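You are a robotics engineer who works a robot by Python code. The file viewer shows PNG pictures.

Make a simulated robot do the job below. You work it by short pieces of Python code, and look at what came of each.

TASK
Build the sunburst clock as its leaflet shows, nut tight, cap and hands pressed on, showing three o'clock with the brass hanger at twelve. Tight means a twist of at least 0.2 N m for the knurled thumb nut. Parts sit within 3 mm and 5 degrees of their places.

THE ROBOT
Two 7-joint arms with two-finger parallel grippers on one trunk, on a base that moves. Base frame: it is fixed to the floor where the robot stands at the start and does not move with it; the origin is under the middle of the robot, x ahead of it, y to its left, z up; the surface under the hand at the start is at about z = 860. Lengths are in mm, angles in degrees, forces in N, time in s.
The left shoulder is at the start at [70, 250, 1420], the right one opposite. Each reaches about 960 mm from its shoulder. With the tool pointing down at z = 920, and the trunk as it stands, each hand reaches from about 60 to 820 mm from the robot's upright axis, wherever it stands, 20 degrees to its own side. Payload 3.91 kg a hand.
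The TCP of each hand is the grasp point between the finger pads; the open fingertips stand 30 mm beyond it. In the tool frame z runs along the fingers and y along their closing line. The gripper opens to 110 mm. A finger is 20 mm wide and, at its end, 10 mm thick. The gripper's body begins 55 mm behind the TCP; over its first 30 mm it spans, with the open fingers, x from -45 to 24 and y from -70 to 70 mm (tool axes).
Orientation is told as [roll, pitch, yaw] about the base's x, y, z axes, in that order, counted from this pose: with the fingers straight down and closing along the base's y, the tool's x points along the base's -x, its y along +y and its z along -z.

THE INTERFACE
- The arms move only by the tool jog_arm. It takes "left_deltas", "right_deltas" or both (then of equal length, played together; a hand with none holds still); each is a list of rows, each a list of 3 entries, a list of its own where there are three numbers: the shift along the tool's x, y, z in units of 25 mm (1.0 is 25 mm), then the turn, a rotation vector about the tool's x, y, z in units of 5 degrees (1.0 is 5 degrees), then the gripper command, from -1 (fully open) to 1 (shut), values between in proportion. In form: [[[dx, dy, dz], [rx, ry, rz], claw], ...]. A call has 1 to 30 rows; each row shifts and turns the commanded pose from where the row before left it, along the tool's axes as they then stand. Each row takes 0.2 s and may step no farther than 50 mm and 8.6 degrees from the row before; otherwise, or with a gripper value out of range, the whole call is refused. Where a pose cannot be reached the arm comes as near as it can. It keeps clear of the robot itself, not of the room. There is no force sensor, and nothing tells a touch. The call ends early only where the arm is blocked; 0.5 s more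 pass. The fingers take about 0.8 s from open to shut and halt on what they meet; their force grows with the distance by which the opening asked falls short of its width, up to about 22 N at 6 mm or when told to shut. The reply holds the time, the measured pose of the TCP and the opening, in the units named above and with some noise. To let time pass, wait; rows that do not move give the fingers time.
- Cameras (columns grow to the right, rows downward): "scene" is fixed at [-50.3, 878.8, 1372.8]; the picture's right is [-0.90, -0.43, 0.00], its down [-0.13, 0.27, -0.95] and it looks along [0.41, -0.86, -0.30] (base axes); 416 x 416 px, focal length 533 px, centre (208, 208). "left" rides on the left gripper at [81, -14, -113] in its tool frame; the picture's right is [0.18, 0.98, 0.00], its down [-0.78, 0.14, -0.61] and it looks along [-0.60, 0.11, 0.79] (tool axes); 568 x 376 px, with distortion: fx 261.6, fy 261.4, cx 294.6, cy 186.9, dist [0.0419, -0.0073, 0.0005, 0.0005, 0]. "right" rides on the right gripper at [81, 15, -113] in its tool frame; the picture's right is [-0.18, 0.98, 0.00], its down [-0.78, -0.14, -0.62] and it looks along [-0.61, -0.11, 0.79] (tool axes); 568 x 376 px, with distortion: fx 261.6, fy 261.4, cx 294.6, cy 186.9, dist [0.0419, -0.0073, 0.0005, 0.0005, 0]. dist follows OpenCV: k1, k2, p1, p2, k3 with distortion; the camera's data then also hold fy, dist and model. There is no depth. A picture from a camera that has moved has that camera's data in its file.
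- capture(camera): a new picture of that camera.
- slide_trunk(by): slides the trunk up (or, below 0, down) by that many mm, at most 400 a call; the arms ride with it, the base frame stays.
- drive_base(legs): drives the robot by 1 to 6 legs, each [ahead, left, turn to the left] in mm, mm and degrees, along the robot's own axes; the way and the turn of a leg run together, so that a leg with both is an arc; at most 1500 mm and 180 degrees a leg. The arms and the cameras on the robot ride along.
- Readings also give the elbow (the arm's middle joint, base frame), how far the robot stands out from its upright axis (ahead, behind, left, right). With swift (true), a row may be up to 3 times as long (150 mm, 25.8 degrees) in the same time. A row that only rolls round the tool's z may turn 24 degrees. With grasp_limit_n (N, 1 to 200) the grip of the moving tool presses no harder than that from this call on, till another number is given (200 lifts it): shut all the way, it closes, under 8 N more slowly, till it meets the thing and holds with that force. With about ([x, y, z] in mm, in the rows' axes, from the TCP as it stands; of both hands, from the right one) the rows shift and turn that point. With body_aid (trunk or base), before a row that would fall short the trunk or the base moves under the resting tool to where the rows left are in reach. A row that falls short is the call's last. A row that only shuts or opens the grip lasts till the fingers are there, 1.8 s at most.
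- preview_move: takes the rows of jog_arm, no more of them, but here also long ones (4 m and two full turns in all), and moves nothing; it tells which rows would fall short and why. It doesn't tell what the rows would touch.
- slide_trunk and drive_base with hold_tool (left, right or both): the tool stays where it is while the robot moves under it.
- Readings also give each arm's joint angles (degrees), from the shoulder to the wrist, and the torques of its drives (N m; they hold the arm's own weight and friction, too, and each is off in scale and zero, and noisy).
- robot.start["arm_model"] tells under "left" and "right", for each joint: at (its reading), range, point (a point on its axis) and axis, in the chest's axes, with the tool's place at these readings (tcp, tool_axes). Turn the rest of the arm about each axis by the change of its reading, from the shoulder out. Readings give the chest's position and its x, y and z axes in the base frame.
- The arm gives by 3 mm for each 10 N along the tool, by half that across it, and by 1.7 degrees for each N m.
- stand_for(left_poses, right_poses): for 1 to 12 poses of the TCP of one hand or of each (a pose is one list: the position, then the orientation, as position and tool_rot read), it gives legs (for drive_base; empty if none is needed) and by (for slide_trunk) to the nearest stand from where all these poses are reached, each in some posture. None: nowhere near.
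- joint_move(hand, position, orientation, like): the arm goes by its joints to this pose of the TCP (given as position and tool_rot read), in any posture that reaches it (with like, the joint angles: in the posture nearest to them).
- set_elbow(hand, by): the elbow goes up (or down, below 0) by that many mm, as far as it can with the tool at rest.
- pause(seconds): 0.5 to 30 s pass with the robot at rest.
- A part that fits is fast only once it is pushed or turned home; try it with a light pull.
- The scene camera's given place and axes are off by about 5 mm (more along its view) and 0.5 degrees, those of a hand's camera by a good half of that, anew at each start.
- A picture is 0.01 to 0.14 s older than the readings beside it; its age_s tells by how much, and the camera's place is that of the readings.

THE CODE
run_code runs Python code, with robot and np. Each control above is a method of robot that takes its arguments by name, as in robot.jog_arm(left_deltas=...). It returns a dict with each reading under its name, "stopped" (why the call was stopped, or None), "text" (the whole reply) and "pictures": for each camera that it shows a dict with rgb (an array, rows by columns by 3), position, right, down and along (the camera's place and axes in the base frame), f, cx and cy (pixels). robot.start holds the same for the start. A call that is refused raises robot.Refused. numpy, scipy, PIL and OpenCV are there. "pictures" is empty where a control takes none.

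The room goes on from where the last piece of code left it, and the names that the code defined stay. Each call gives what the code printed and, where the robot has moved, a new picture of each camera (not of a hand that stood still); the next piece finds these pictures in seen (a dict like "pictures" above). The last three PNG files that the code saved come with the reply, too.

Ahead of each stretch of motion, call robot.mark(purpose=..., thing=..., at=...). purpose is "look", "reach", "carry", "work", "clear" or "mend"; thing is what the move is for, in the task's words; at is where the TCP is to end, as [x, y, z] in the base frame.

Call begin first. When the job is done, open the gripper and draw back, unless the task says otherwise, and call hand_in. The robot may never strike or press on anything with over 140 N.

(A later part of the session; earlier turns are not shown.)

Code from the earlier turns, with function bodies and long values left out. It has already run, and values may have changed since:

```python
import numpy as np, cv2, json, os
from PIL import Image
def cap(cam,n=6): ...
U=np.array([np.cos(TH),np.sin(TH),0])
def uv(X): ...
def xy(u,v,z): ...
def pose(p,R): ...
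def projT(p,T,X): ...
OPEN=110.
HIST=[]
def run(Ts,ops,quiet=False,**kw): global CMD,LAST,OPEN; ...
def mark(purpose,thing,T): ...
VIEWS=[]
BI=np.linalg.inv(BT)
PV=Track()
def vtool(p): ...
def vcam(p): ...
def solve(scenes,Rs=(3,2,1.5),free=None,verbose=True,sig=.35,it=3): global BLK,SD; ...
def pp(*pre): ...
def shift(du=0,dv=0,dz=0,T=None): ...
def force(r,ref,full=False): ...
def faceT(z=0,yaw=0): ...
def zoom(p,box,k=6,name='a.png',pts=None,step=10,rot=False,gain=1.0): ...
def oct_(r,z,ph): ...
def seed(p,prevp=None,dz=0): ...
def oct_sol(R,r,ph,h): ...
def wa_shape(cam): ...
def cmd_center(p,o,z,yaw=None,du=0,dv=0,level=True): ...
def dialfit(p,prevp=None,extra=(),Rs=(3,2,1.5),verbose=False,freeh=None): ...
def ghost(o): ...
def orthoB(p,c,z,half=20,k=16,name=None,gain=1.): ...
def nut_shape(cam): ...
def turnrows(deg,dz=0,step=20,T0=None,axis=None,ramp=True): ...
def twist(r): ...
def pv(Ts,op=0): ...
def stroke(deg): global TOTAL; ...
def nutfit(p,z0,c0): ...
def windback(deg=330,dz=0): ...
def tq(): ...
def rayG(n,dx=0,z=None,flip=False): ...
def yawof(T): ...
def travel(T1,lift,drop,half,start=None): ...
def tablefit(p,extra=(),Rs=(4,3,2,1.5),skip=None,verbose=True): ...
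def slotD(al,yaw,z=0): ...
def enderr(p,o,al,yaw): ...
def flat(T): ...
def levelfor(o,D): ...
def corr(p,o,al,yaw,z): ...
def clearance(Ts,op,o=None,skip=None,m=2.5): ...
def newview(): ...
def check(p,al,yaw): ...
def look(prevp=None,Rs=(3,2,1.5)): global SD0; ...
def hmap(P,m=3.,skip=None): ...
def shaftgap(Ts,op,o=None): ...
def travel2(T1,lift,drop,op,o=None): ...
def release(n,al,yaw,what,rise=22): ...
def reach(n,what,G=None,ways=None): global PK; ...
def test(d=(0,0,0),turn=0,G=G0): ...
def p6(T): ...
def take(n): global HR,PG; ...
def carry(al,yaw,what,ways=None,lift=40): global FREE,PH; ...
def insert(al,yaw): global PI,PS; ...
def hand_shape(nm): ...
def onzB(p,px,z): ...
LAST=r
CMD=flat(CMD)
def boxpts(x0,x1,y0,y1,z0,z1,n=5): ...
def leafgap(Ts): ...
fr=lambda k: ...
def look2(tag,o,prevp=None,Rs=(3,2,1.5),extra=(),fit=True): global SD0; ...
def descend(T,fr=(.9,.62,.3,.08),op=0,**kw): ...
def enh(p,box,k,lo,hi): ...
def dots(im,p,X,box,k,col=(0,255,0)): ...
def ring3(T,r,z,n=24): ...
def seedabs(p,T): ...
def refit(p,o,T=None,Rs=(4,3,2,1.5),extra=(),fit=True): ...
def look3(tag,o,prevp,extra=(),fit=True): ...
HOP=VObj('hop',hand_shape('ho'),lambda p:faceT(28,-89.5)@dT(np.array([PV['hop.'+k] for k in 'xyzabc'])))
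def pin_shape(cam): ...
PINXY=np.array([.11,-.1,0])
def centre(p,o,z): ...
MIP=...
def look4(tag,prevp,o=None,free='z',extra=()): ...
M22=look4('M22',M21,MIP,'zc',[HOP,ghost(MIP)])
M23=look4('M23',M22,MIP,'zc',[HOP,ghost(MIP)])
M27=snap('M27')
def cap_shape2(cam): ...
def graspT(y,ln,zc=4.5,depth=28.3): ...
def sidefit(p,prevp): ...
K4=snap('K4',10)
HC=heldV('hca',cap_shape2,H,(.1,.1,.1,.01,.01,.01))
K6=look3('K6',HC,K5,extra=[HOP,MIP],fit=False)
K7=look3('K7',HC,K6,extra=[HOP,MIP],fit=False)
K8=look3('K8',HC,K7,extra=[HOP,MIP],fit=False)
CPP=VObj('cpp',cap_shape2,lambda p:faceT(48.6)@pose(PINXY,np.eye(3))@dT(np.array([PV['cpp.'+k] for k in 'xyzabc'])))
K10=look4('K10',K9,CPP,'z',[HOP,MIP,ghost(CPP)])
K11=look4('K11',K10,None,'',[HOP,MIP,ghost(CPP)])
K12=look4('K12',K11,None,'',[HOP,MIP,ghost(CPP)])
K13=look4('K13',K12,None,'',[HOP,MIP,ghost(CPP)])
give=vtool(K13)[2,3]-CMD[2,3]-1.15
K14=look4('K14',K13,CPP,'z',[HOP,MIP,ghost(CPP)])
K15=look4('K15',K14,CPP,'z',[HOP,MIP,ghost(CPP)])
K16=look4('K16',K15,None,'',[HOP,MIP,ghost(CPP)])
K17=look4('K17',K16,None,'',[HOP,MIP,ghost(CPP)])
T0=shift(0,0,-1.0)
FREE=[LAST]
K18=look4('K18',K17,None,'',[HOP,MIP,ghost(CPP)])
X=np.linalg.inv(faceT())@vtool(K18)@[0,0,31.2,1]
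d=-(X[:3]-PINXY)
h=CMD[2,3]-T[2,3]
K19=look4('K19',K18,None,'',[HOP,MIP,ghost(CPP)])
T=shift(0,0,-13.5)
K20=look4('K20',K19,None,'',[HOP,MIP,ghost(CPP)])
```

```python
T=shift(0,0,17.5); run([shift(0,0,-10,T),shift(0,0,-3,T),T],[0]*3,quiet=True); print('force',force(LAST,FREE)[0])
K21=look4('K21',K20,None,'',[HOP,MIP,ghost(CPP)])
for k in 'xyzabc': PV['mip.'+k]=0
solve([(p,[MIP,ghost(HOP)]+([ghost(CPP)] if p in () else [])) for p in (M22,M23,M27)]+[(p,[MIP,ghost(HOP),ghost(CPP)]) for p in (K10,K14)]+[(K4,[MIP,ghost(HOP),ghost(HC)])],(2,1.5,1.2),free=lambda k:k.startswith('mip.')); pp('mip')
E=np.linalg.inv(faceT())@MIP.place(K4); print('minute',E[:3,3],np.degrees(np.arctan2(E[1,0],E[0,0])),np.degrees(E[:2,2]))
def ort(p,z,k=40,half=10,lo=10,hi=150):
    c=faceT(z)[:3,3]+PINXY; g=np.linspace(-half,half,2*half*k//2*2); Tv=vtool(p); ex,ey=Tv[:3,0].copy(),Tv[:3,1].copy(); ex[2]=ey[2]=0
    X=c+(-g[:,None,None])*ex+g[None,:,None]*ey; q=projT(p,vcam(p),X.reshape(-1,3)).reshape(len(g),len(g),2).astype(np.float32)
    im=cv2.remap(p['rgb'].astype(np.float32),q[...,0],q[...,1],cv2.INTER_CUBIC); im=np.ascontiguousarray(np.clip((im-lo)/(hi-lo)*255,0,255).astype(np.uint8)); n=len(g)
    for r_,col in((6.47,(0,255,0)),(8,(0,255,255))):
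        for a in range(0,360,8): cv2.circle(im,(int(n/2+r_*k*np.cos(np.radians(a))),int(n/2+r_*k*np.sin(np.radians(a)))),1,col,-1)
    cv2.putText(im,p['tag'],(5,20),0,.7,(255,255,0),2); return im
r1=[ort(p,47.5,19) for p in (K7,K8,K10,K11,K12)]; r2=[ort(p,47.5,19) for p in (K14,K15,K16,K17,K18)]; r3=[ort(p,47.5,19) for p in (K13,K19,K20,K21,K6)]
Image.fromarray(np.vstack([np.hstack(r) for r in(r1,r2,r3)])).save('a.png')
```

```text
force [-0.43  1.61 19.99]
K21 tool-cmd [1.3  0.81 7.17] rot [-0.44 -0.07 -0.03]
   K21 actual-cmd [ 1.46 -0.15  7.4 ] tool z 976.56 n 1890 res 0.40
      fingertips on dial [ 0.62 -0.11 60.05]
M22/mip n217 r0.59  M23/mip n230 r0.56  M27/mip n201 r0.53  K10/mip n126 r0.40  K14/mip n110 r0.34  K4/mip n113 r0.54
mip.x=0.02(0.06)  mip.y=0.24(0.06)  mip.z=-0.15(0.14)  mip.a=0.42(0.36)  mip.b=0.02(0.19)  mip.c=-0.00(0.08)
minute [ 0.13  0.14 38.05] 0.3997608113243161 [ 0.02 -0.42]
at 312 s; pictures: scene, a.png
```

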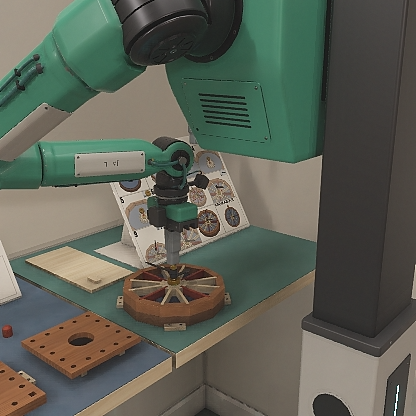

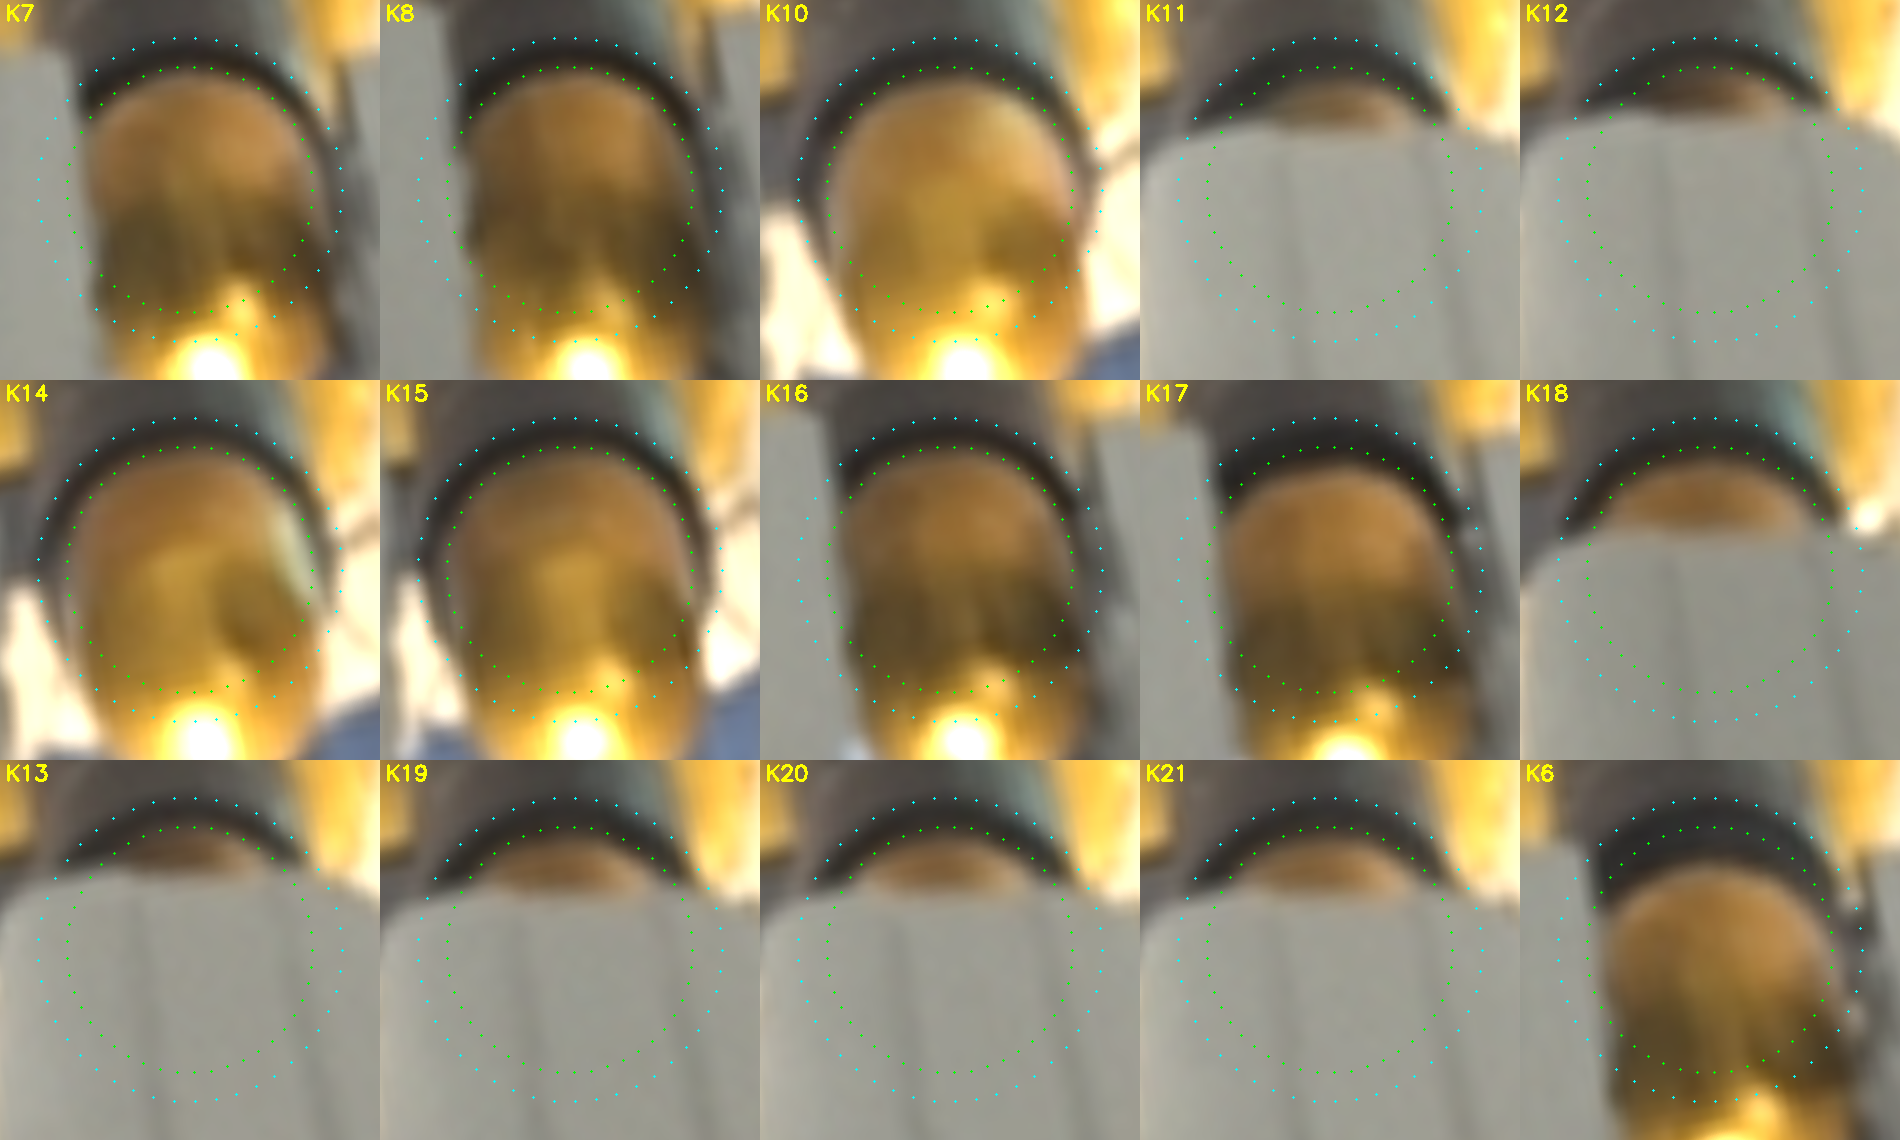

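```python
import inspect
from PIL import Image
print([ (v['tag']) for v in VIEWS[-30:]])
for v in VIEWS[-24:]:
    Tc=BI@v['cmd']
    print(v['tag'], 'open',v['open'],'tool',v['tool'][:3,3].round(2),'act-cmd',(v['tool'][:3,3]-Tc[:3,3]).round(2))
print({k:round(float(x),2) for k,x in PV.items() if k.startswith(CPP.name+'.') or k.startswith('cap')})
p=cap('left',6); Image.fromarray(p['rgb']).resize((1136,752),Image.LANCZOS).save('l.png')
s=cap('scene',6); Image.fromarray(s['rgb']).resize((1248,1248),Image.LANCZOS).save('s.png')
print(robot.start.keys())
```

```text
['M19', 'M20', 'M21', 'M22', 'M23', 'M24', 'M25', 'M26', 'M27', 'K1', 'K2', 'K3', 'K4', 'K5', 'K6', 'K7', 'K8', 'K9', 'K10', 'K11', 'K12', 'K13', 'K14', 'K15', 'K16', 'K17', 'K18', 'K19', 'K20', 'K21']
M25 open 14.6 tool [421.17 114.03 957.96] act-cmd [1.04 1.24 0.54]
M26 open 14.6 tool [420.84 113.96 957.38] act-cmd [ 0.41  1.72 -0.04]
M27 open 24.3 tool [421.37 112.92 977.96] act-cmd [0.94 0.68 1.54]
K1 open 24.3 tool [620.08 102.45 912.15] act-cmd [1.76 2.   0.71]
K2 open 20.2 tool [617.41  99.91 900.45] act-cmd [0.48 0.97 0.94]
K3 open 12.0 tool [618.07 100.31 900.66] act-cmd [1.15 1.37 1.15]
K4 open 12.0 tool [423.7  113.3  976.96] act-cmd [ 2.26 -0.27  1.08]
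K5 open 12.0 tool [423.22 114.51 974.59] act-cmd [1.94 0.88 1.23]
K6 open 12.0 tool [422.79 113.94 970.77] act-cmd [1.73 0.75 0.73]
K7 open 12.0 tool [422.03 114.05 968.48] act-cmd [0.96 0.86 3.85]
K8 open 12.1 tool [422.62 113.81 964.67] act-cmd [1.56 0.62 4.06]
K9 open 12.2 tool [421.97 113.76 966.27] act-cmd [0.91 0.27 1.31]
K10 open 19.9 tool [421.85 114.57 980.08] act-cmd [0.24 0.98 1.73]
K11 open 0.2 tool [422.29 114.   976.74] act-cmd [0.68 0.91 3.39]
K12 open 0.2 tool [422.62 113.73 974.86] act-cmd [1.01 0.64 6.95]
K13 open 0.2 tool [422.63 113.74 974.75] act-cmd [ 1.02  0.66 15.97]
K14 open 18.8 tool [421.92 113.67 977.7 ] act-cmd [0.31 0.59 1.57]
K15 open 18.8 tool [422.29 114.25 966.27] act-cmd [0.82 0.44 1.53]
K16 open 11.9 tool [422.58 113.32 965.54] act-cmd [ 0.8  -0.44  0.8 ]
K17 open 11.9 tool [422.88 114.53 967.53] act-cmd [1.1  0.77 1.64]
K18 open 0.2 tool [422.96 114.71 978.15] act-cmd [1.18 0.95 1.06]
K19 open 0.2 tool [422.75 114.11 976.33] act-cmd [ 1.04  0.4  11.18]
K20 open 0.2 tool [422.04 114.33 975.98] act-cmd [ 0.32  0.62 24.32]
K21 open 0.2 tool [423.02 114.52 976.32] act-cmd [1.3  0.81 7.17]
{'cap.R': 6.47, 'cap.h': 8.64, 'cap0.u': 618.23, 'cap0.v': 99.94, 'cap0.yaw': 0.0, 'cap0.z': 0.33, 'cpp.x': 0.0, 'cpp.y': 0.0, 'cpp.z': -1.01, 'cpp.a': 0.0, 'cpp.b': 0.0, 'cpp.c': 0.0}
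dict_keys(['stopped', 'text', 'time', 'left_position', 'left_tool_rot', 'left_opening', 'left_joint angles', 'left_joint torques', 'left_elbow', 'right_position', 'right_tool_rot', 'right_opening', 'right_joint angles', 'right_joint torques', 'right_elbow', 'trunk travel left (down, up)', 'robot x, y, heading', 'stands out', 'chest position', 'chest axes', 'pictures', 'arm_model'])
at 312 s; pictures: l.png, s.png
```

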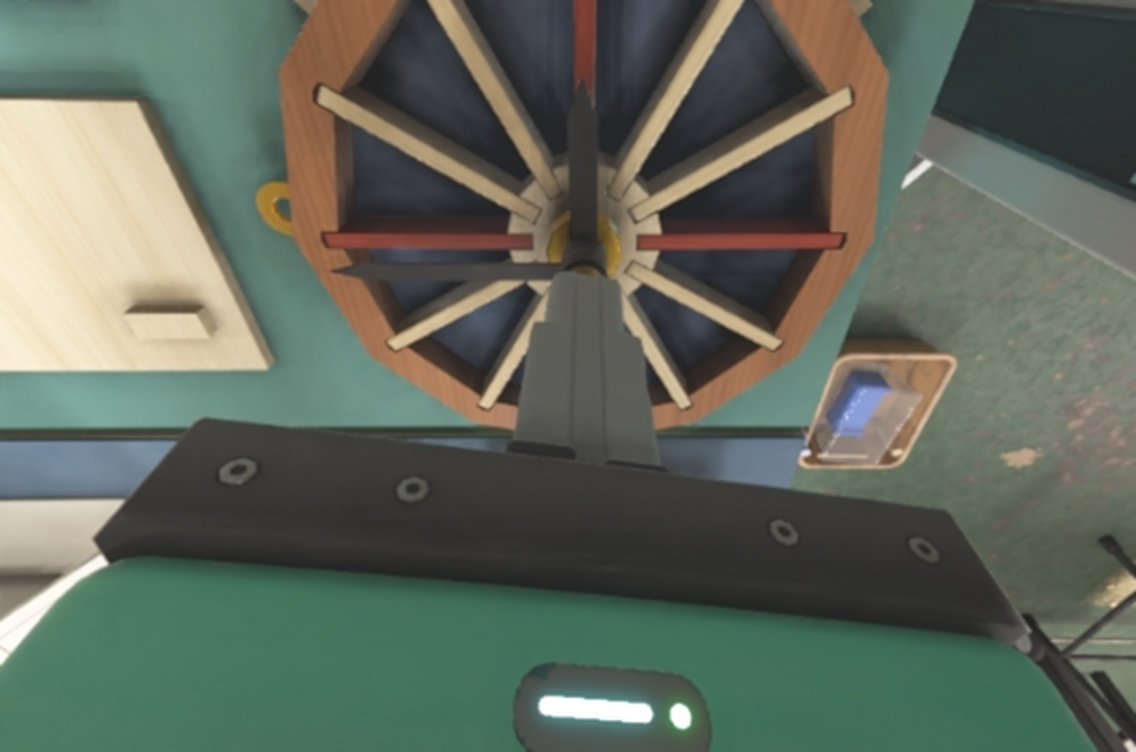

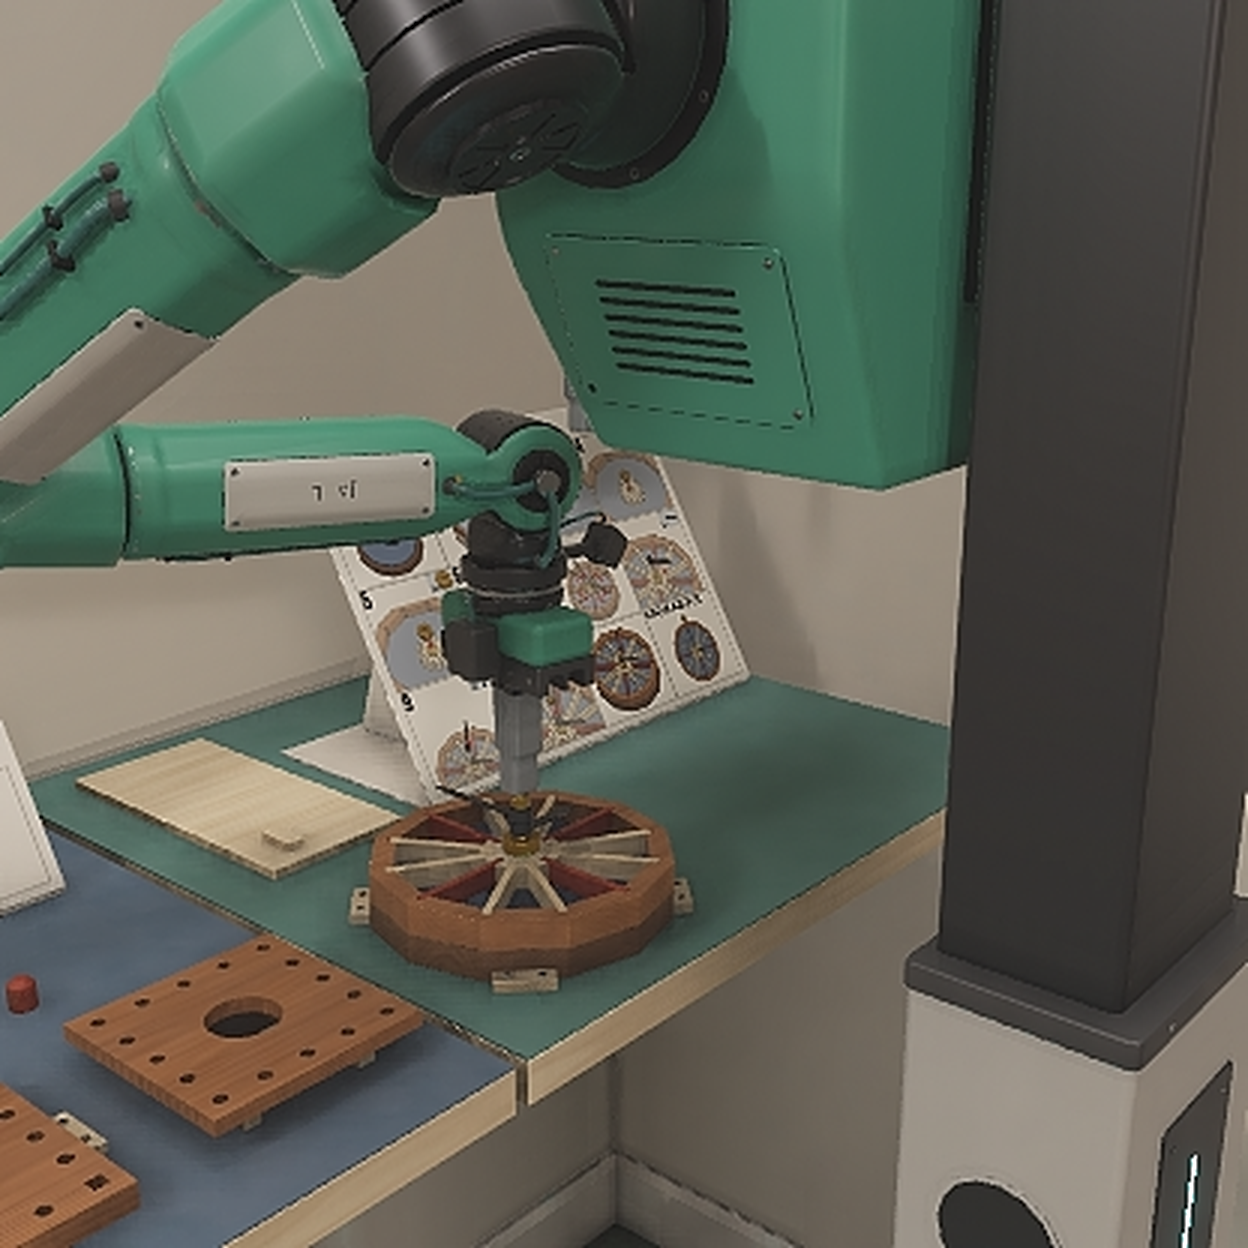

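```python
T0=shift(-0.35,0.0,3.0)
mark('work','brass cap',T0)
Ts=[shift(-0.2,0,1.5),T0.copy()]
for a in np.radians(np.arange(180,180+361,45)):
    Ts.append(shift(0.9*np.cos(a),0.9*np.sin(a),0,T=T0))
Ts.append(T0.copy())
prev=VIEWS[-1]
run(Ts,[OPEN]*len(Ts),quiet=True)
print(force(LAST,FREE)[0])
p=look4('K22',prev,extra=[HOP,MIP,ghost(CPP)])
```

```text
[-0.25 -1.19 11.26]
K22 tool-cmd [1.44 0.76 4.39] rot [-0.17  0.05 -0.12]
   K22 actual-cmd [ 1.65 -0.1   4.48] tool z 976.63 n 1882 res 0.39
      fingertips on dial [ 0.59 -0.13 60.13]
at 315 s; pictures: scene
```

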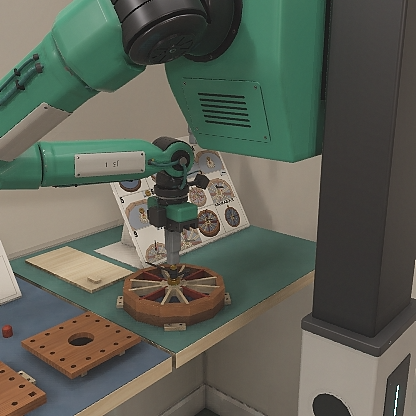

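```python
for h in HIST[-16:]:
    print(uv(h['cmd'][:3,3]).round(2), h['r']['time'], h['r']['left_opening'])
print(OPEN)
```

```text
[421.06 113.19 960.61] 297.8 12.1
[421.06 113.49 964.96] 298.6 12.2
[421.61 113.59 978.36] 300.1 19.9
[421.61 113.09 978.36] 300.8 0.2
[421.61 113.09 973.36] 301.6 0.2
[421.61 113.09 967.91] 302.4 0.2
[421.61 113.09 958.78] 303.3 0.2
[421.61 113.09 976.13] 304.5 18.8
[421.47 113.82 964.74] 305.4 18.8
[421.78 113.76 964.74] 306.1 11.9
[421.78 113.76 965.89] 306.9 11.9
[421.78 113.76 977.09] 308.8 0.2
[421.72 113.71 965.16] 310.0 0.2
[421.72 113.71 951.66] 311.1 0.2
[421.72 113.71 969.16] 311.9 0.2
[421.37 113.71 972.16] 314.5 0.2
0
at 315 s; pictures: none, as the robot has not moved
```

```python
T1=CMD.copy(); T1[:3,3]=xy(421.45,113.8,977.2)
T2=T1.copy(); T2[:3,3]=xy(421.45,113.8,965.6)
mark('reach','brass cap',T2)
prev=VIEWS[-1]
run([shift(0,0,3.0),T1,T1,T1],[0,0,19,19],quiet=True)
print(LAST['left_opening'])
p=look4('K23',prev,o=CPP,extra=[HOP,MIP,ghost(CPP)])
V={v['tag']:v for v in VIEWS}
ims=[ort(V[t],z) for t,z in (('K10',52.0),('K14',52.0),('K23',52.0))]
Image.fromarray(np.hstack(ims)).save('a.png')
def crop(p,c=(292,128),h=32,k=12):
    im=p['rgb'][c[1]-h:c[1]+h,c[0]-h:c[0]+h].astype(np.float32)
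    im=cv2.resize(im,None,fx=k,fy=k,interpolation=cv2.INTER_CUBIC); return np.clip((im-10)/150*255,0,255).astype(np.uint8)
Image.fromarray(np.hstack([crop(V[t]) for t in ('K10','K14','K23')])).save('b.png')
```

```text
18.9
K23 tool-cmd [1.17 0.13 1.01] rot [-0.24  0.04 -0.09]
   K23 actual-cmd [1.38 0.23 1.08] tool z 978.28 n 1835 res 0.40
      fingertips on dial [ 0.38  0.34 61.78]
      part [ 0.11 -0.1  48.4 ] yaw 0.00 n 11
at 316 s; pictures: scene, left
```

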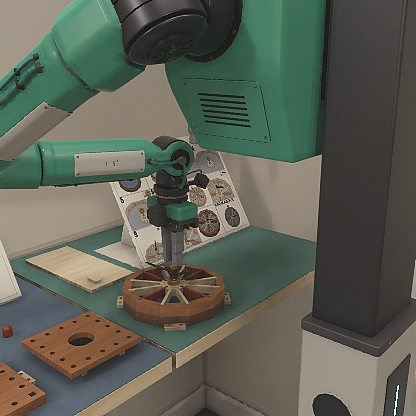

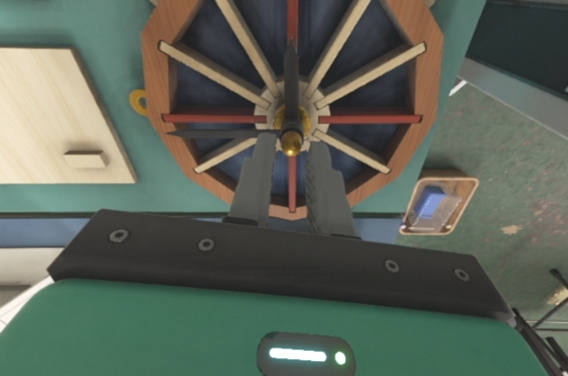

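```python
import os
print(os.getcwd())
def crop(p,c=(292,138),h=26,k=12):
    im=p['rgb'][c[1]-h:c[1]+h,c[0]-h:c[0]+h].astype(np.float32)
    im=cv2.resize(im,None,fx=k,fy=k,interpolation=cv2.INTER_CUBIC); return np.clip((im-10)/150*255,0,255).astype(np.uint8)
ims=[ort(V[t],z,k=26,half=12) for t,z in (('K10',52.0),('K14',52.0),('K23',52.0))]
Image.fromarray(np.hstack(ims)).save('a1.png')
Image.fromarray(np.hstack([crop(V[t]) for t in ('K10','K14','K23')])).save('b1.png')
```

```text
/workdir/runs/start0
at 316 s; pictures: a1.png, b1.png
```

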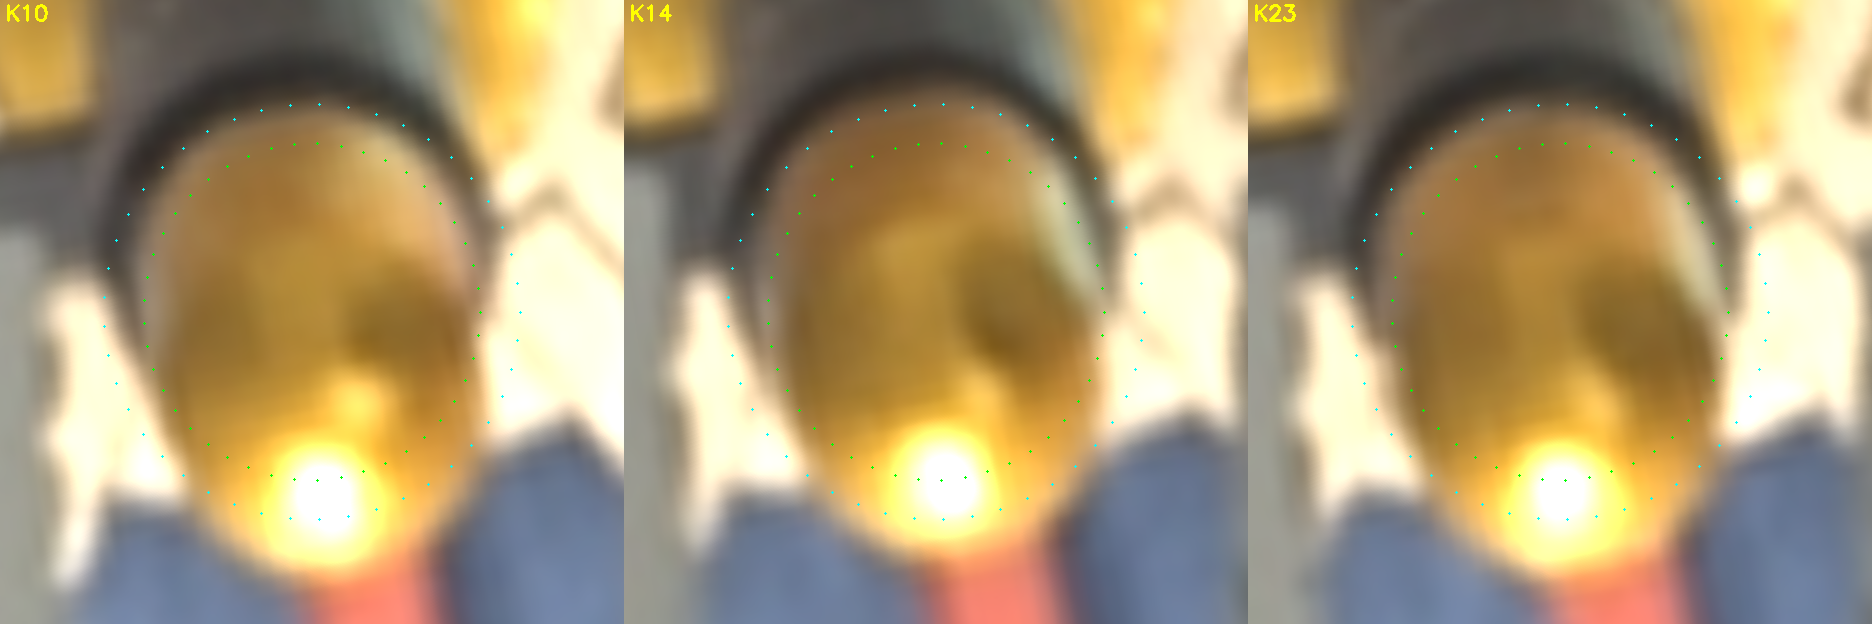

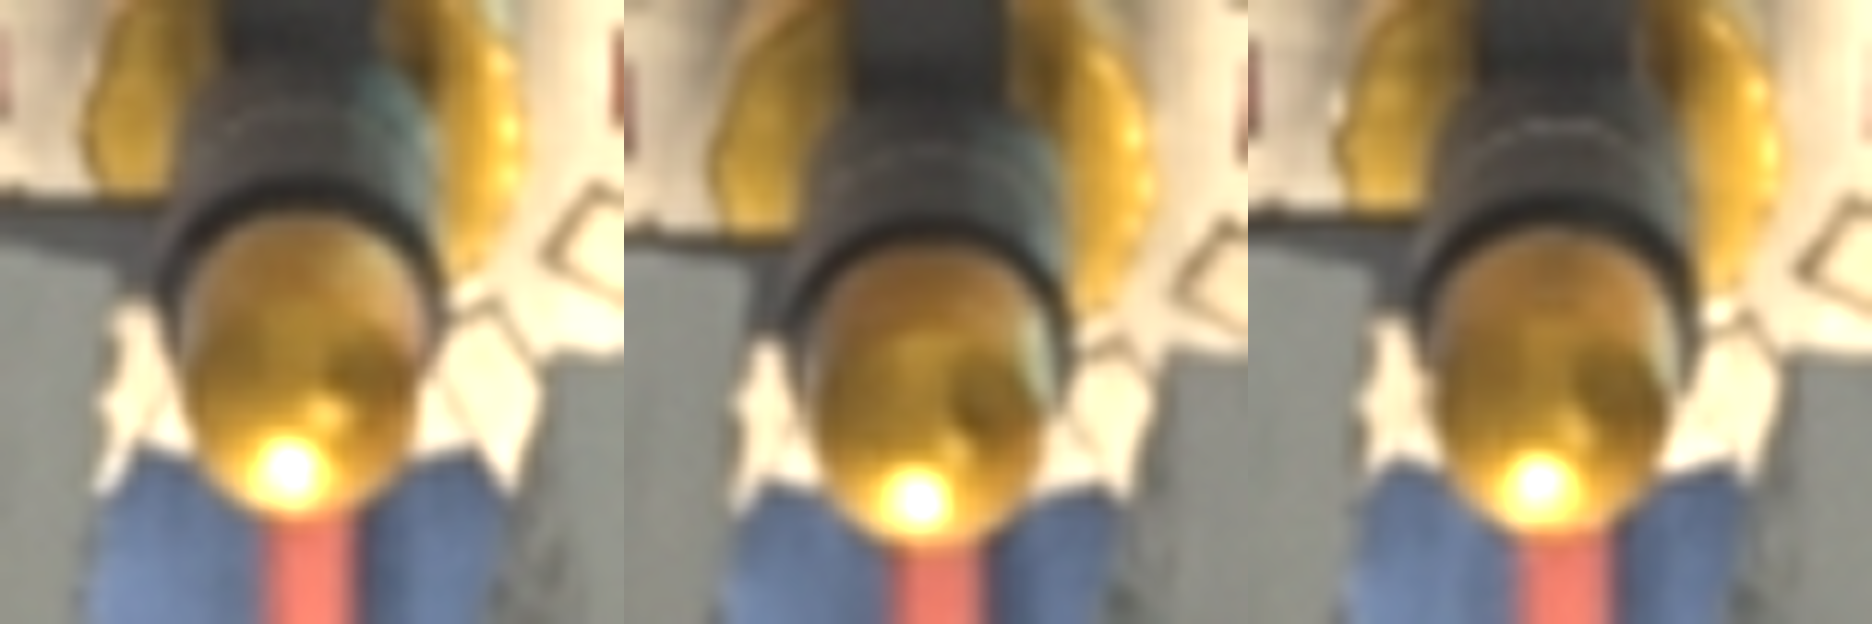

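```python
for v in VIEWS:
    if v['tag'][0] in 'MK' and v['tag'][1:].isdigit():
        try:
            T=vtool(v); c=uv(v['cmd'][:3,3])
            print(v['tag'],'open %.1f'%v['open'],'cmd',c.round(2),'act',T[:3,3].round(2),'d',(T[:3,3]-c).round(2))
        except Exception as e: print(v['tag'],e)
print()
for h in HIST[-60:]:
    print(uv(h['cmd'][:3,3]).round(2), h['r']['time'], h['r']['left_opening'], (uv(h['read'][:3,3])-uv(h['cmd'][:3,3])).round(1))
print(sorted(set(v['tag'].rstrip('0123456789') for v in VIEWS)))
```

```text
M1 matmul: Input operand 1 does not have enough dimensions (has 0, gufunc core with signature (n?,k),(k,m?)->(n?,m?) requires 1)
M2 matmul: Input operand 1 does not have enough dimensions (has 0, gufunc core with signature (n?,k),(k,m?)->(n?,m?) requires 1)
M3 matmul: Input operand 1 does not have enough dimensions (has 0, gufunc core with signature (n?,k),(k,m?)->(n?,m?) requires 1)
M4 matmul: Input operand 1 does not have enough dimensions (has 0, gufunc core with signature (n?,k),(k,m?)->(n?,m?) requires 1)
M5 matmul: Input operand 1 does not have enough dimensions (has 0, gufunc core with signature (n?,k),(k,m?)->(n?,m?) requires 1)
M6 matmul: Input operand 1 does not have enough dimensions (has 0, gufunc core with signature (n?,k),(k,m?)->(n?,m?) requires 1)
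M7 matmul: Input operand 1 does not have enough dimensions (has 0, gufunc core with signature (n?,k),(k,m?)->(n?,m?) requires 1)
M8 matmul: Input operand 1 does not have enough dimensions (has 0, gufunc core with signature (n?,k),(k,m?)->(n?,m?) requires 1)
M9 matmul: Input operand 1 does not have enough dimensions (has 0, gufunc core with signature (n?,k),(k,m?)->(n?,m?) requires 1)
M10 matmul: Input operand 1 does not have enough dimensions (has 0, gufunc core with signature (n?,k),(k,m?)->(n?,m?) requires 1)
M11 matmul: Input operand 1 does not have enough dimensions (has 0, gufunc core with signature (n?,k),(k,m?)->(n?,m?) requires 1)
M12 matmul: Input operand 1 does not have enough dimensions (has 0, gufunc core with signature (n?,k),(k,m?)->(n?,m?) requires 1)
M13 matmul: Input operand 1 does not have enough dimensions (has 0, gufunc core with signature (n?,k),(k,m?)->(n?,m?) requires 1)
M14 matmul: Input operand 1 does not have enough dimensions (has 0, gufunc core with signature (n?,k),(k,m?)->(n?,m?) requires 1)
M15 matmul: Input operand 1 does not have enough dimensions (has 0, gufunc core with signature (n?,k),(k,m?)->(n?,m?) requires 1)
M16 matmul: Input operand 1 does not have enough dimensions (has 0, gufunc core with signature (n?,k),(k,m?)->(n?,m?) requires 1)
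M17 matmul: Input operand 1 does not have enough dimensions (has 0, gufunc core with signature (n?,k),(k,m?)->(n?,m?) requires 1)
M18 matmul: Input operand 1 does not have enough dimensions (has 0, gufunc core with signature (n?,k),(k,m?)->(n?,m?) requires 1)
M19 matmul: Input operand 1 does not have enough dimensions (has 0, gufunc core with signature (n?,k),(k,m?)->(n?,m?) requires 1)
M20 matmul: Input operand 1 does not have enough dimensions (has 0, gufunc core with signature (n?,k),(k,m?)->(n?,m?) requires 1)
M21 matmul: Input operand 1 does not have enough dimensions (has 0, gufunc core with signature (n?,k),(k,m?)->(n?,m?) requires 1)
M22 matmul: Input operand 1 does not have enough dimensions (has 0, gufunc core with signature (n?,k),(k,m?)->(n?,m?) requires 1)
M23 matmul: Input operand 1 does not have enough dimensions (has 0, gufunc core with signature (n?,k),(k,m?)->(n?,m?) requires 1)
M24 matmul: Input operand 1 does not have enough dimensions (has 0, gufunc core with signature (n?,k),(k,m?)->(n?,m?) requires 1)
M25 matmul: Input operand 1 does not have enough dimensions (has 0, gufunc core with signature (n?,k),(k,m?)->(n?,m?) requires 1)
M26 matmul: Input operand 1 does not have enough dimensions (has 0, gufunc core with signature (n?,k),(k,m?)->(n?,m?) requires 1)
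M27 matmul: Input operand 1 does not have enough dimensions (has 0, gufunc core with signature (n?,k),(k,m?)->(n?,m?) requires 1)
K1 matmul: Input operand 1 does not have enough dimensions (has 0, gufunc core with signature (n?,k),(k,m?)->(n?,m?) requires 1)
K2 matmul: Input operand 1 does not have enough dimensions (has 0, gufunc core with signature (n?,k),(k,m?)->(n?,m?) requires 1)
K3 matmul: Input operand 1 does not have enough dimensions (has 0, gufunc core with signature (n?,k),(k,m?)->(n?,m?) requires 1)
K4 matmul: Input operand 1 does not have enough dimensions (has 0, gufunc core with signature (n?,k),(k,m?)->(n?,m?) requires 1)
K5 matmul: Input operand 1 does not have enough dimensions (has 0, gufunc core with signature (n?,k),(k,m?)->(n?,m?) requires 1)
K6 matmul: Input operand 1 does not have enough dimensions (has 0, gufunc core with signature (n?,k),(k,m?)->(n?,m?) requires 1)
K7 matmul: Input operand 1 does not have enough dimensions (has 0, gufunc core with signature (n?,k),(k,m?)->(n?,m?) requires 1)
K8 matmul: Input operand 1 does not have enough dimensions (has 0, gufunc core with signature (n?,k),(k,m?)->(n?,m?) requires 1)
K9 matmul: Input operand 1 does not have enough dimensions (has 0, gufunc core with signature (n?,k),(k,m?)->(n?,m?) requires 1)
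K10 matmul: Input operand 1 does not have enough dimensions (has 0, gufunc core with signature (n?,k),(k,m?)->(n?,m?) requires 1)
K11 matmul: Input operand 1 does not have enough dimensions (has 0, gufunc core with signature (n?,k),(k,m?)->(n?,m?) requires 1)
K12 matmul: Input operand 1 does not have enough dimensions (has 0, gufunc core with signature (n?,k),(k,m?)->(n?,m?) requires 1)
K13 matmul: Input operand 1 does not have enough dimensions (has 0, gufunc core with signature (n?,k),(k,m?)->(n?,m?) requires 1)
K14 matmul: Input operand 1 does not have enough dimensions (has 0, gufunc core with signature (n?,k),(k,m?)->(n?,m?) requires 1)
K15 matmul: Input operand 1 does not have enough dimensions (has 0, gufunc core with signature (n?,k),(k,m?)->(n?,m?) requires 1)
K16 matmul: Input operand 1 does not have enough dimensions (has 0, gufunc core with signature (n?,k),(k,m?)->(n?,m?) requires 1)
K17 matmul: Input operand 1 does not have enough dimensions (has 0, gufunc core with signature (n?,k),(k,m?)->(n?,m?) requires 1)
K18 matmul: Input operand 1 does not have enough dimensions (has 0, gufunc core with signature (n?,k),(k,m?)->(n?,m?) requires 1)
K19 matmul: Input operand 1 does not have enough dimensions (has 0, gufunc core with signature (n?,k),(k,m?)->(n?,m?) requires 1)
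K20 matmul: Input operand 1 does not have enough dimensions (has 0, gufunc core with signature (n?,k),(k,m?)->(n?,m?) requires 1)
K21 matmul: Input operand 1 does not have enough dimensions (has 0, gufunc core with signature (n?,k),(k,m?)->(n?,m?) requires 1)
K22 matmul: Input operand 1 does not have enough dimensions (has 0, gufunc core with signature (n?,k),(k,m?)->(n?,m?) requires 1)
K23 matmul: Input operand 1 does not have enough dimensions (has 0, gufunc core with signature (n?,k),(k,m?)->(n?,m?) requires 1)

Traceback (most recent call last):
  File "code192", line 10, in <module>
    print(uv(h['cmd'][:3,3]).round(2), h['r']['time'], h['r']['left_opening'], (uv(h['read'][:3,3])-uv(h['cmd'][:3,3])).round(1))
          ~~^^^^^^^^^^^^^^^^
  File "code6", line 5, in uv
    def uv(X): X=np.array(X,float); return np.array([X@U,X@V,X[2]])
                                                         ~^~
ValueError: matmul: Input operand 1 does not have enough dimensions (has 0, gufunc core with signature (n?,k),(k,m?)->(n?,m?) requires 1)
at 316 s; pictures: none, as the robot has not moved
```

```python
VW=V
print(U, BI)
V=BI[1,:3].copy() if len(U)==3 else BI[1,:2].copy()
print(V, uv(xy(1,2,3)), uv(CMD[:3,3]))
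for v in VIEWS:
    if v['tag'][0] in 'MK' and v['tag'][1:].isdigit():
        T=vtool(v); c=uv(v['cmd'][:3,3])
        print(v['tag'],'open %.1f'%v['open'],'cmd',c.round(2),'act',T[:3,3].round(2),'d',(T[:3,3]-c).round(2))
print()
for h in HIST[-56:]:
    print(uv(h['cmd'][:3,3]).round(2), h['r']['time'], h['r']['left_opening'], (uv(h['read'][:3,3])-uv(h['cmd'][:3,3])).round(1))
```

```text
[ 0.96 -0.27  0.  ] [[ 0.96 -0.27  0.    0.  ]
 [ 0.27  0.96  0.    0.  ]
 [ 0.    0.    1.    0.  ]
 [ 0.    0.    0.    1.  ]]
[0.27 0.96 0.  ] [1. 2. 3.] [421.45 113.8  977.2 ]
M1 open 26.1 cmd [809.18  97.1  911.78] act [810.21  96.63 912.71] d [ 1.03 -0.47  0.92]
M2 open 23.3 cmd [808.59  97.41 898.61] act [809.38  97.76 899.66] d [0.79 0.35 1.05]
M3 open 13.9 cmd [808.59  97.41 898.61] act [809.66  98.13 899.4 ] d [1.07 0.72 0.78]
M4 open 13.9 cmd [422.33 113.85 974.94] act [423.37 114.15 976.04] d [1.04 0.3  1.11]
M5 open 13.9 cmd [420.99 113.48 972.45] act [422.56 113.65 973.32] d [1.57 0.17 0.87]
M6 open 13.9 cmd [420.44 113.6  969.88] act [422.13 114.36 971.22] d [1.69 0.76 1.34]
M7 open 13.9 cmd [420.34 113.05 967.38] act [422.45 113.69 968.45] d [2.11 0.64 1.07]
M8 open 13.9 cmd [419.99 113.1  957.08] act [422.14 114.06 958.04] d [2.15 0.96 0.96]
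M9 open 14.0 cmd [419.79 112.9  948.88] act [421.97 113.91 956.59] d [2.17 1.01 7.71]
M10 open 13.9 cmd [419.79 112.9  957.83] act [421.83 113.45 958.83] d [2.03 0.55 1.  ]
M11 open 13.9 cmd [419.89 113.15 948.08] act [422.03 113.93 956.33] d [2.14 0.77 8.25]
M12 open 14.0 cmd [419.89 113.15 944.58] act [422.13 113.92 954.85] d [ 2.23  0.77 10.27]
M13 open 13.9 cmd [419.89 113.15 955.38] act [421.94 113.47 956.4 ] d [2.05 0.32 1.02]
M14 open 13.9 cmd [419.89 113.4  953.48] act [421.8  113.8  955.65] d [1.91 0.4  2.18]
M15 open 13.9 cmd [419.89 113.4  948.48] act [422.12 113.98 954.77] d [2.23 0.58 6.29]
M16 open 13.9 cmd [419.89 113.4  954.62] act [421.92 114.27 954.86] d [2.03 0.87 0.24]
M17 open 13.9 cmd [419.94 112.95 954.62] act [421.82 113.82 955.78] d [1.88 0.86 1.16]
M18 open 8.1 cmd [420.34 112.75 966.62] act [421.77 113.19 967.78] d [1.43 0.44 1.16]
M19 open 8.1 cmd [420.89 113.05 961.42] act [421.99 113.34 964.31] d [1.1  0.29 2.89]
M20 open 8.1 cmd [420.89 113.05 955.42] act [421.96 113.4  964.23] d [1.07 0.35 8.81]
M21 open 8.1 cmd [420.89 113.05 947.42] act [421.87 113.44 964.05] d [ 0.98  0.39 16.62]
M22 open 20.3 cmd [420.89 113.05 964.92] act [423.38 114.12 966.02] d [2.49 1.07 1.09]
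M23 open 20.3 cmd [420.09 112.7  956.32] act [422.18 113.75 958.14] d [2.09 1.05 1.82]
M24 open 14.6 cmd [420.13 112.79 956.32] act [421.68 114.12 957.72] d [1.56 1.33 1.39]
M25 open 14.6 cmd [420.13 112.79 957.42] act [421.7  114.15 957.73] d [1.57 1.36 0.31]
M26 open 14.6 cmd [420.43 112.24 957.42] act [421.71 114.07 957.74] d [1.28 1.83 0.32]
M27 open 24.3 cmd [420.43 112.24 976.42] act [421.72 112.91 977.76] d [1.3  0.68 1.34]
K1 open 24.3 cmd [618.33 100.45 911.44] act [619.9  102.04 910.9 ] d [ 1.57  1.6  -0.54]
K2 open 20.2 cmd [616.92  98.94 899.51] act [618.28 100.3  899.73] d [1.36 1.36 0.22]
K3 open 12.0 cmd [616.92  98.94 899.51] act [619.18 100.08 900.06] d [2.26 1.14 0.55]
K4 open 12.0 cmd [421.44 113.56 975.87] act [422.58 113.66 976.81] d [1.14 0.1  0.94]
K5 open 12.0 cmd [421.28 113.64 973.36] act [422.64 114.19 974.33] d [1.36 0.55 0.97]
K6 open 12.0 cmd [421.06 113.19 970.03] act [422.5  113.71 971.09] d [1.43 0.52 1.06]
K7 open 12.0 cmd [421.06 113.19 964.63] act [422.05 113.47 968.21] d [0.99 0.28 3.57]
K8 open 12.1 cmd [421.06 113.19 960.61] act [422.2  112.94 964.68] d [ 1.14 -0.25  4.07]
K9 open 12.2 cmd [421.06 113.49 964.96] act [422.13 113.59 966.13] d [1.06 0.1  1.18]
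K10 open 19.9 cmd [421.61 113.59 978.36] act [422.35 114.44 979.55] d [0.74 0.85 1.19]
K11 open 0.2 cmd [421.61 113.09 973.36] act [422.79 113.45 976.56] d [1.18 0.36 3.2 ]
K12 open 0.2 cmd [421.61 113.09 967.91] act [422.78 113.36 975.43] d [1.17 0.28 7.52]
K13 open 0.2 cmd [421.61 113.09 958.78] act [422.83 113.34 975.27] d [ 1.22  0.25 16.49]
K14 open 18.8 cmd [421.61 113.09 976.13] act [422.5  113.05 977.79] d [ 0.89 -0.03  1.66]
K15 open 18.8 cmd [421.47 113.82 964.74] act [422.04 113.8  965.79] d [ 0.57 -0.02  1.05]
K16 open 11.9 cmd [421.78 113.76 964.74] act [422.46 113.78 965.63] d [0.68 0.02 0.89]
K17 open 11.9 cmd [421.78 113.76 965.89] act [422.48 113.8  967.48] d [0.7  0.04 1.59]
K18 open 0.2 cmd [421.78 113.76 977.09] act [422.57 113.73 978.33] d [ 0.79 -0.03  1.24]
K19 open 0.2 cmd [421.72 113.71 965.16] act [422.96 113.62 976.6 ] d [ 1.24 -0.09 11.44]
K20 open 0.2 cmd [421.72 113.71 951.66] act [422.92 113.67 976.41] d [ 1.2  -0.04 24.75]
K21 open 0.2 cmd [421.72 113.71 969.16] act [423.18 113.56 976.56] d [ 1.46 -0.15  7.4 ]
K22 open 0.2 cmd [421.37 113.71 972.16] act [423.01 113.61 976.63] d [ 1.65 -0.1   4.48]
K23 open 18.9 cmd [421.45 113.8  977.2 ] act [422.83 114.03 978.28] d [1.38 0.23 1.08]

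[421.42 113.87 945.2 ] 248.8 14.3 [1.4 1.6 2.4]
[421.17 113.37 941.2 ] 249.5 14.3 [1.1 2.2 6.5]
[421.17 113.37 937.2 ] 250.2 14.5 [ 1.1  2.1 10.3]
[421.17 113.37 947.9 ] 251.3 14.3 [1.  1.9 0.1]
[421.17 113.37 977.9 ] 253.5 26.1 [1.1 0.4 2. ]
[809.18  97.1  911.78] 257.4 26.1 [ 0.8 -0.   1.2]
[808.59  97.41 898.61] 259.4 23.3 [1.  0.8 2.7]
[808.59  97.41 898.61] 259.9 13.9 [1.1 1.1 2.4]
[422.33 113.85 974.94] 265.7 13.9 [1.3 0.7 2. ]
[420.99 113.48 972.45] 267.1 13.9 [1.  0.8 0.5]
[420.44 113.6  969.88] 267.8 13.9 [0.2 0.6 1.6]
[420.34 113.05 967.38] 268.8 13.9 [-0.1  1.2  0.6]
[419.99 113.1  957.08] 269.9 13.9 [1.  1.6 0.6]
[419.79 112.9  948.88] 270.9 14.0 [1. 1. 8.]
[419.79 112.9  957.83] 272.1 13.9 [1.5 1.2 1.4]
[419.89 113.15 948.08] 273.2 13.9 [1.2 0.7 8.7]
[419.89 113.15 944.58] 273.9 14.0 [ 0.3  0.6 11.1]
[419.89 113.15 955.38] 275.0 13.9 [ 1.3 -0.7  1.7]
[419.89 113.4  953.48] 275.7 13.9 [ 1.4 -0.1  2.9]
[419.89 113.4  948.48] 276.4 13.9 [1.6 2.  7.1]
[419.89 113.4  954.62] 277.3 13.9 [1.4 2.4 1.2]
[419.94 112.95 954.62] 277.7 13.9 [0.8 1.3 2.4]
[420.34 112.75 966.62] 279.4 8.1 [0.3 0.7 1.6]
[420.89 113.05 961.42] 280.2 8.1 [0.5 0.3 2.4]
[420.89 113.05 955.42] 280.8 8.1 [0.5 0.3 8.2]
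[420.89 113.05 947.42] 281.6 8.1 [ 0.4  0.3 16.1]
[420.89 113.05 964.92] 282.7 20.3 [1.3 1.1 1.7]
[420.09 112.7  956.32] 283.5 20.3 [1.7 0.3 2.2]
[420.13 112.79 956.32] 284.3 14.6 [0.5 1.3 2.2]
[420.13 112.79 957.42] 284.8 14.6 [0.5 1.3 1.1]
[420.43 112.24 957.42] 285.2 14.6 [0.2 1.6 1.1]
[420.43 112.24 976.42] 286.6 24.3 [0.7 0.2 1.9]
[618.33 100.45 911.44] 289.7 24.3 [1.  2.2 2.2]
[616.92  98.94 899.51] 291.3 20.2 [-0.7  1.3  1.8]
[616.92  98.94 899.51] 292.1 12.0 [-0.1  1.1  1.9]
[421.44 113.56 975.87] 294.4 12.0 [1.6 0.1 1.4]
[421.28 113.64 973.36] 295.1 12.0 [1.1 0.7 2.2]
[421.06 113.19 970.03] 296.0 12.0 [0.9 0.7 0.5]
[421.06 113.19 964.63] 296.8 12.0 [0.4 0.3 5.1]
[421.06 113.19 960.61] 297.8 12.1 [1.5 0.8 4.8]
[421.06 113.49 964.96] 298.6 12.2 [0.7 0.8 1.3]
[421.61 113.59 978.36] 300.1 19.9 [-0.6  1.5  1.7]
[421.61 113.09 978.36] 300.8 0.2 [0.8 1.4 1.2]
[421.61 113.09 973.36] 301.6 0.2 [0.5 0.7 3. ]
[421.61 113.09 967.91] 302.4 0.2 [1.2 0.2 7.9]
[421.61 113.09 958.78] 303.3 0.2 [ 1.2  0.2 16.9]
[421.61 113.09 976.13] 304.5 18.8 [0.6 0.6 2.3]
[421.47 113.82 964.74] 305.4 18.8 [ 0.5 -0.3  1.9]
[421.78 113.76 964.74] 306.1 11.9 [ 0.6 -0.2  1.7]
[421.78 113.76 965.89] 306.9 11.9 [0.4 0.2 1.4]
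[421.78 113.76 977.09] 308.8 0.2 [1.1 0.6 1.1]
[421.72 113.71 965.16] 310.0 0.2 [ 0.5  0.2 11.6]
[421.72 113.71 951.66] 311.1 0.2 [ 0.5  0.2 24.9]
[421.72 113.71 969.16] 311.9 0.2 [0.7 0.  7.6]
[421.37 113.71 972.16] 314.5 0.2 [0.9 0.2 4.7]
[421.45 113.8  977.2 ] 315.6 18.9 [ 0.8 -0.   1.7]
at 316 s; pictures: none, as the robot has not moved
```

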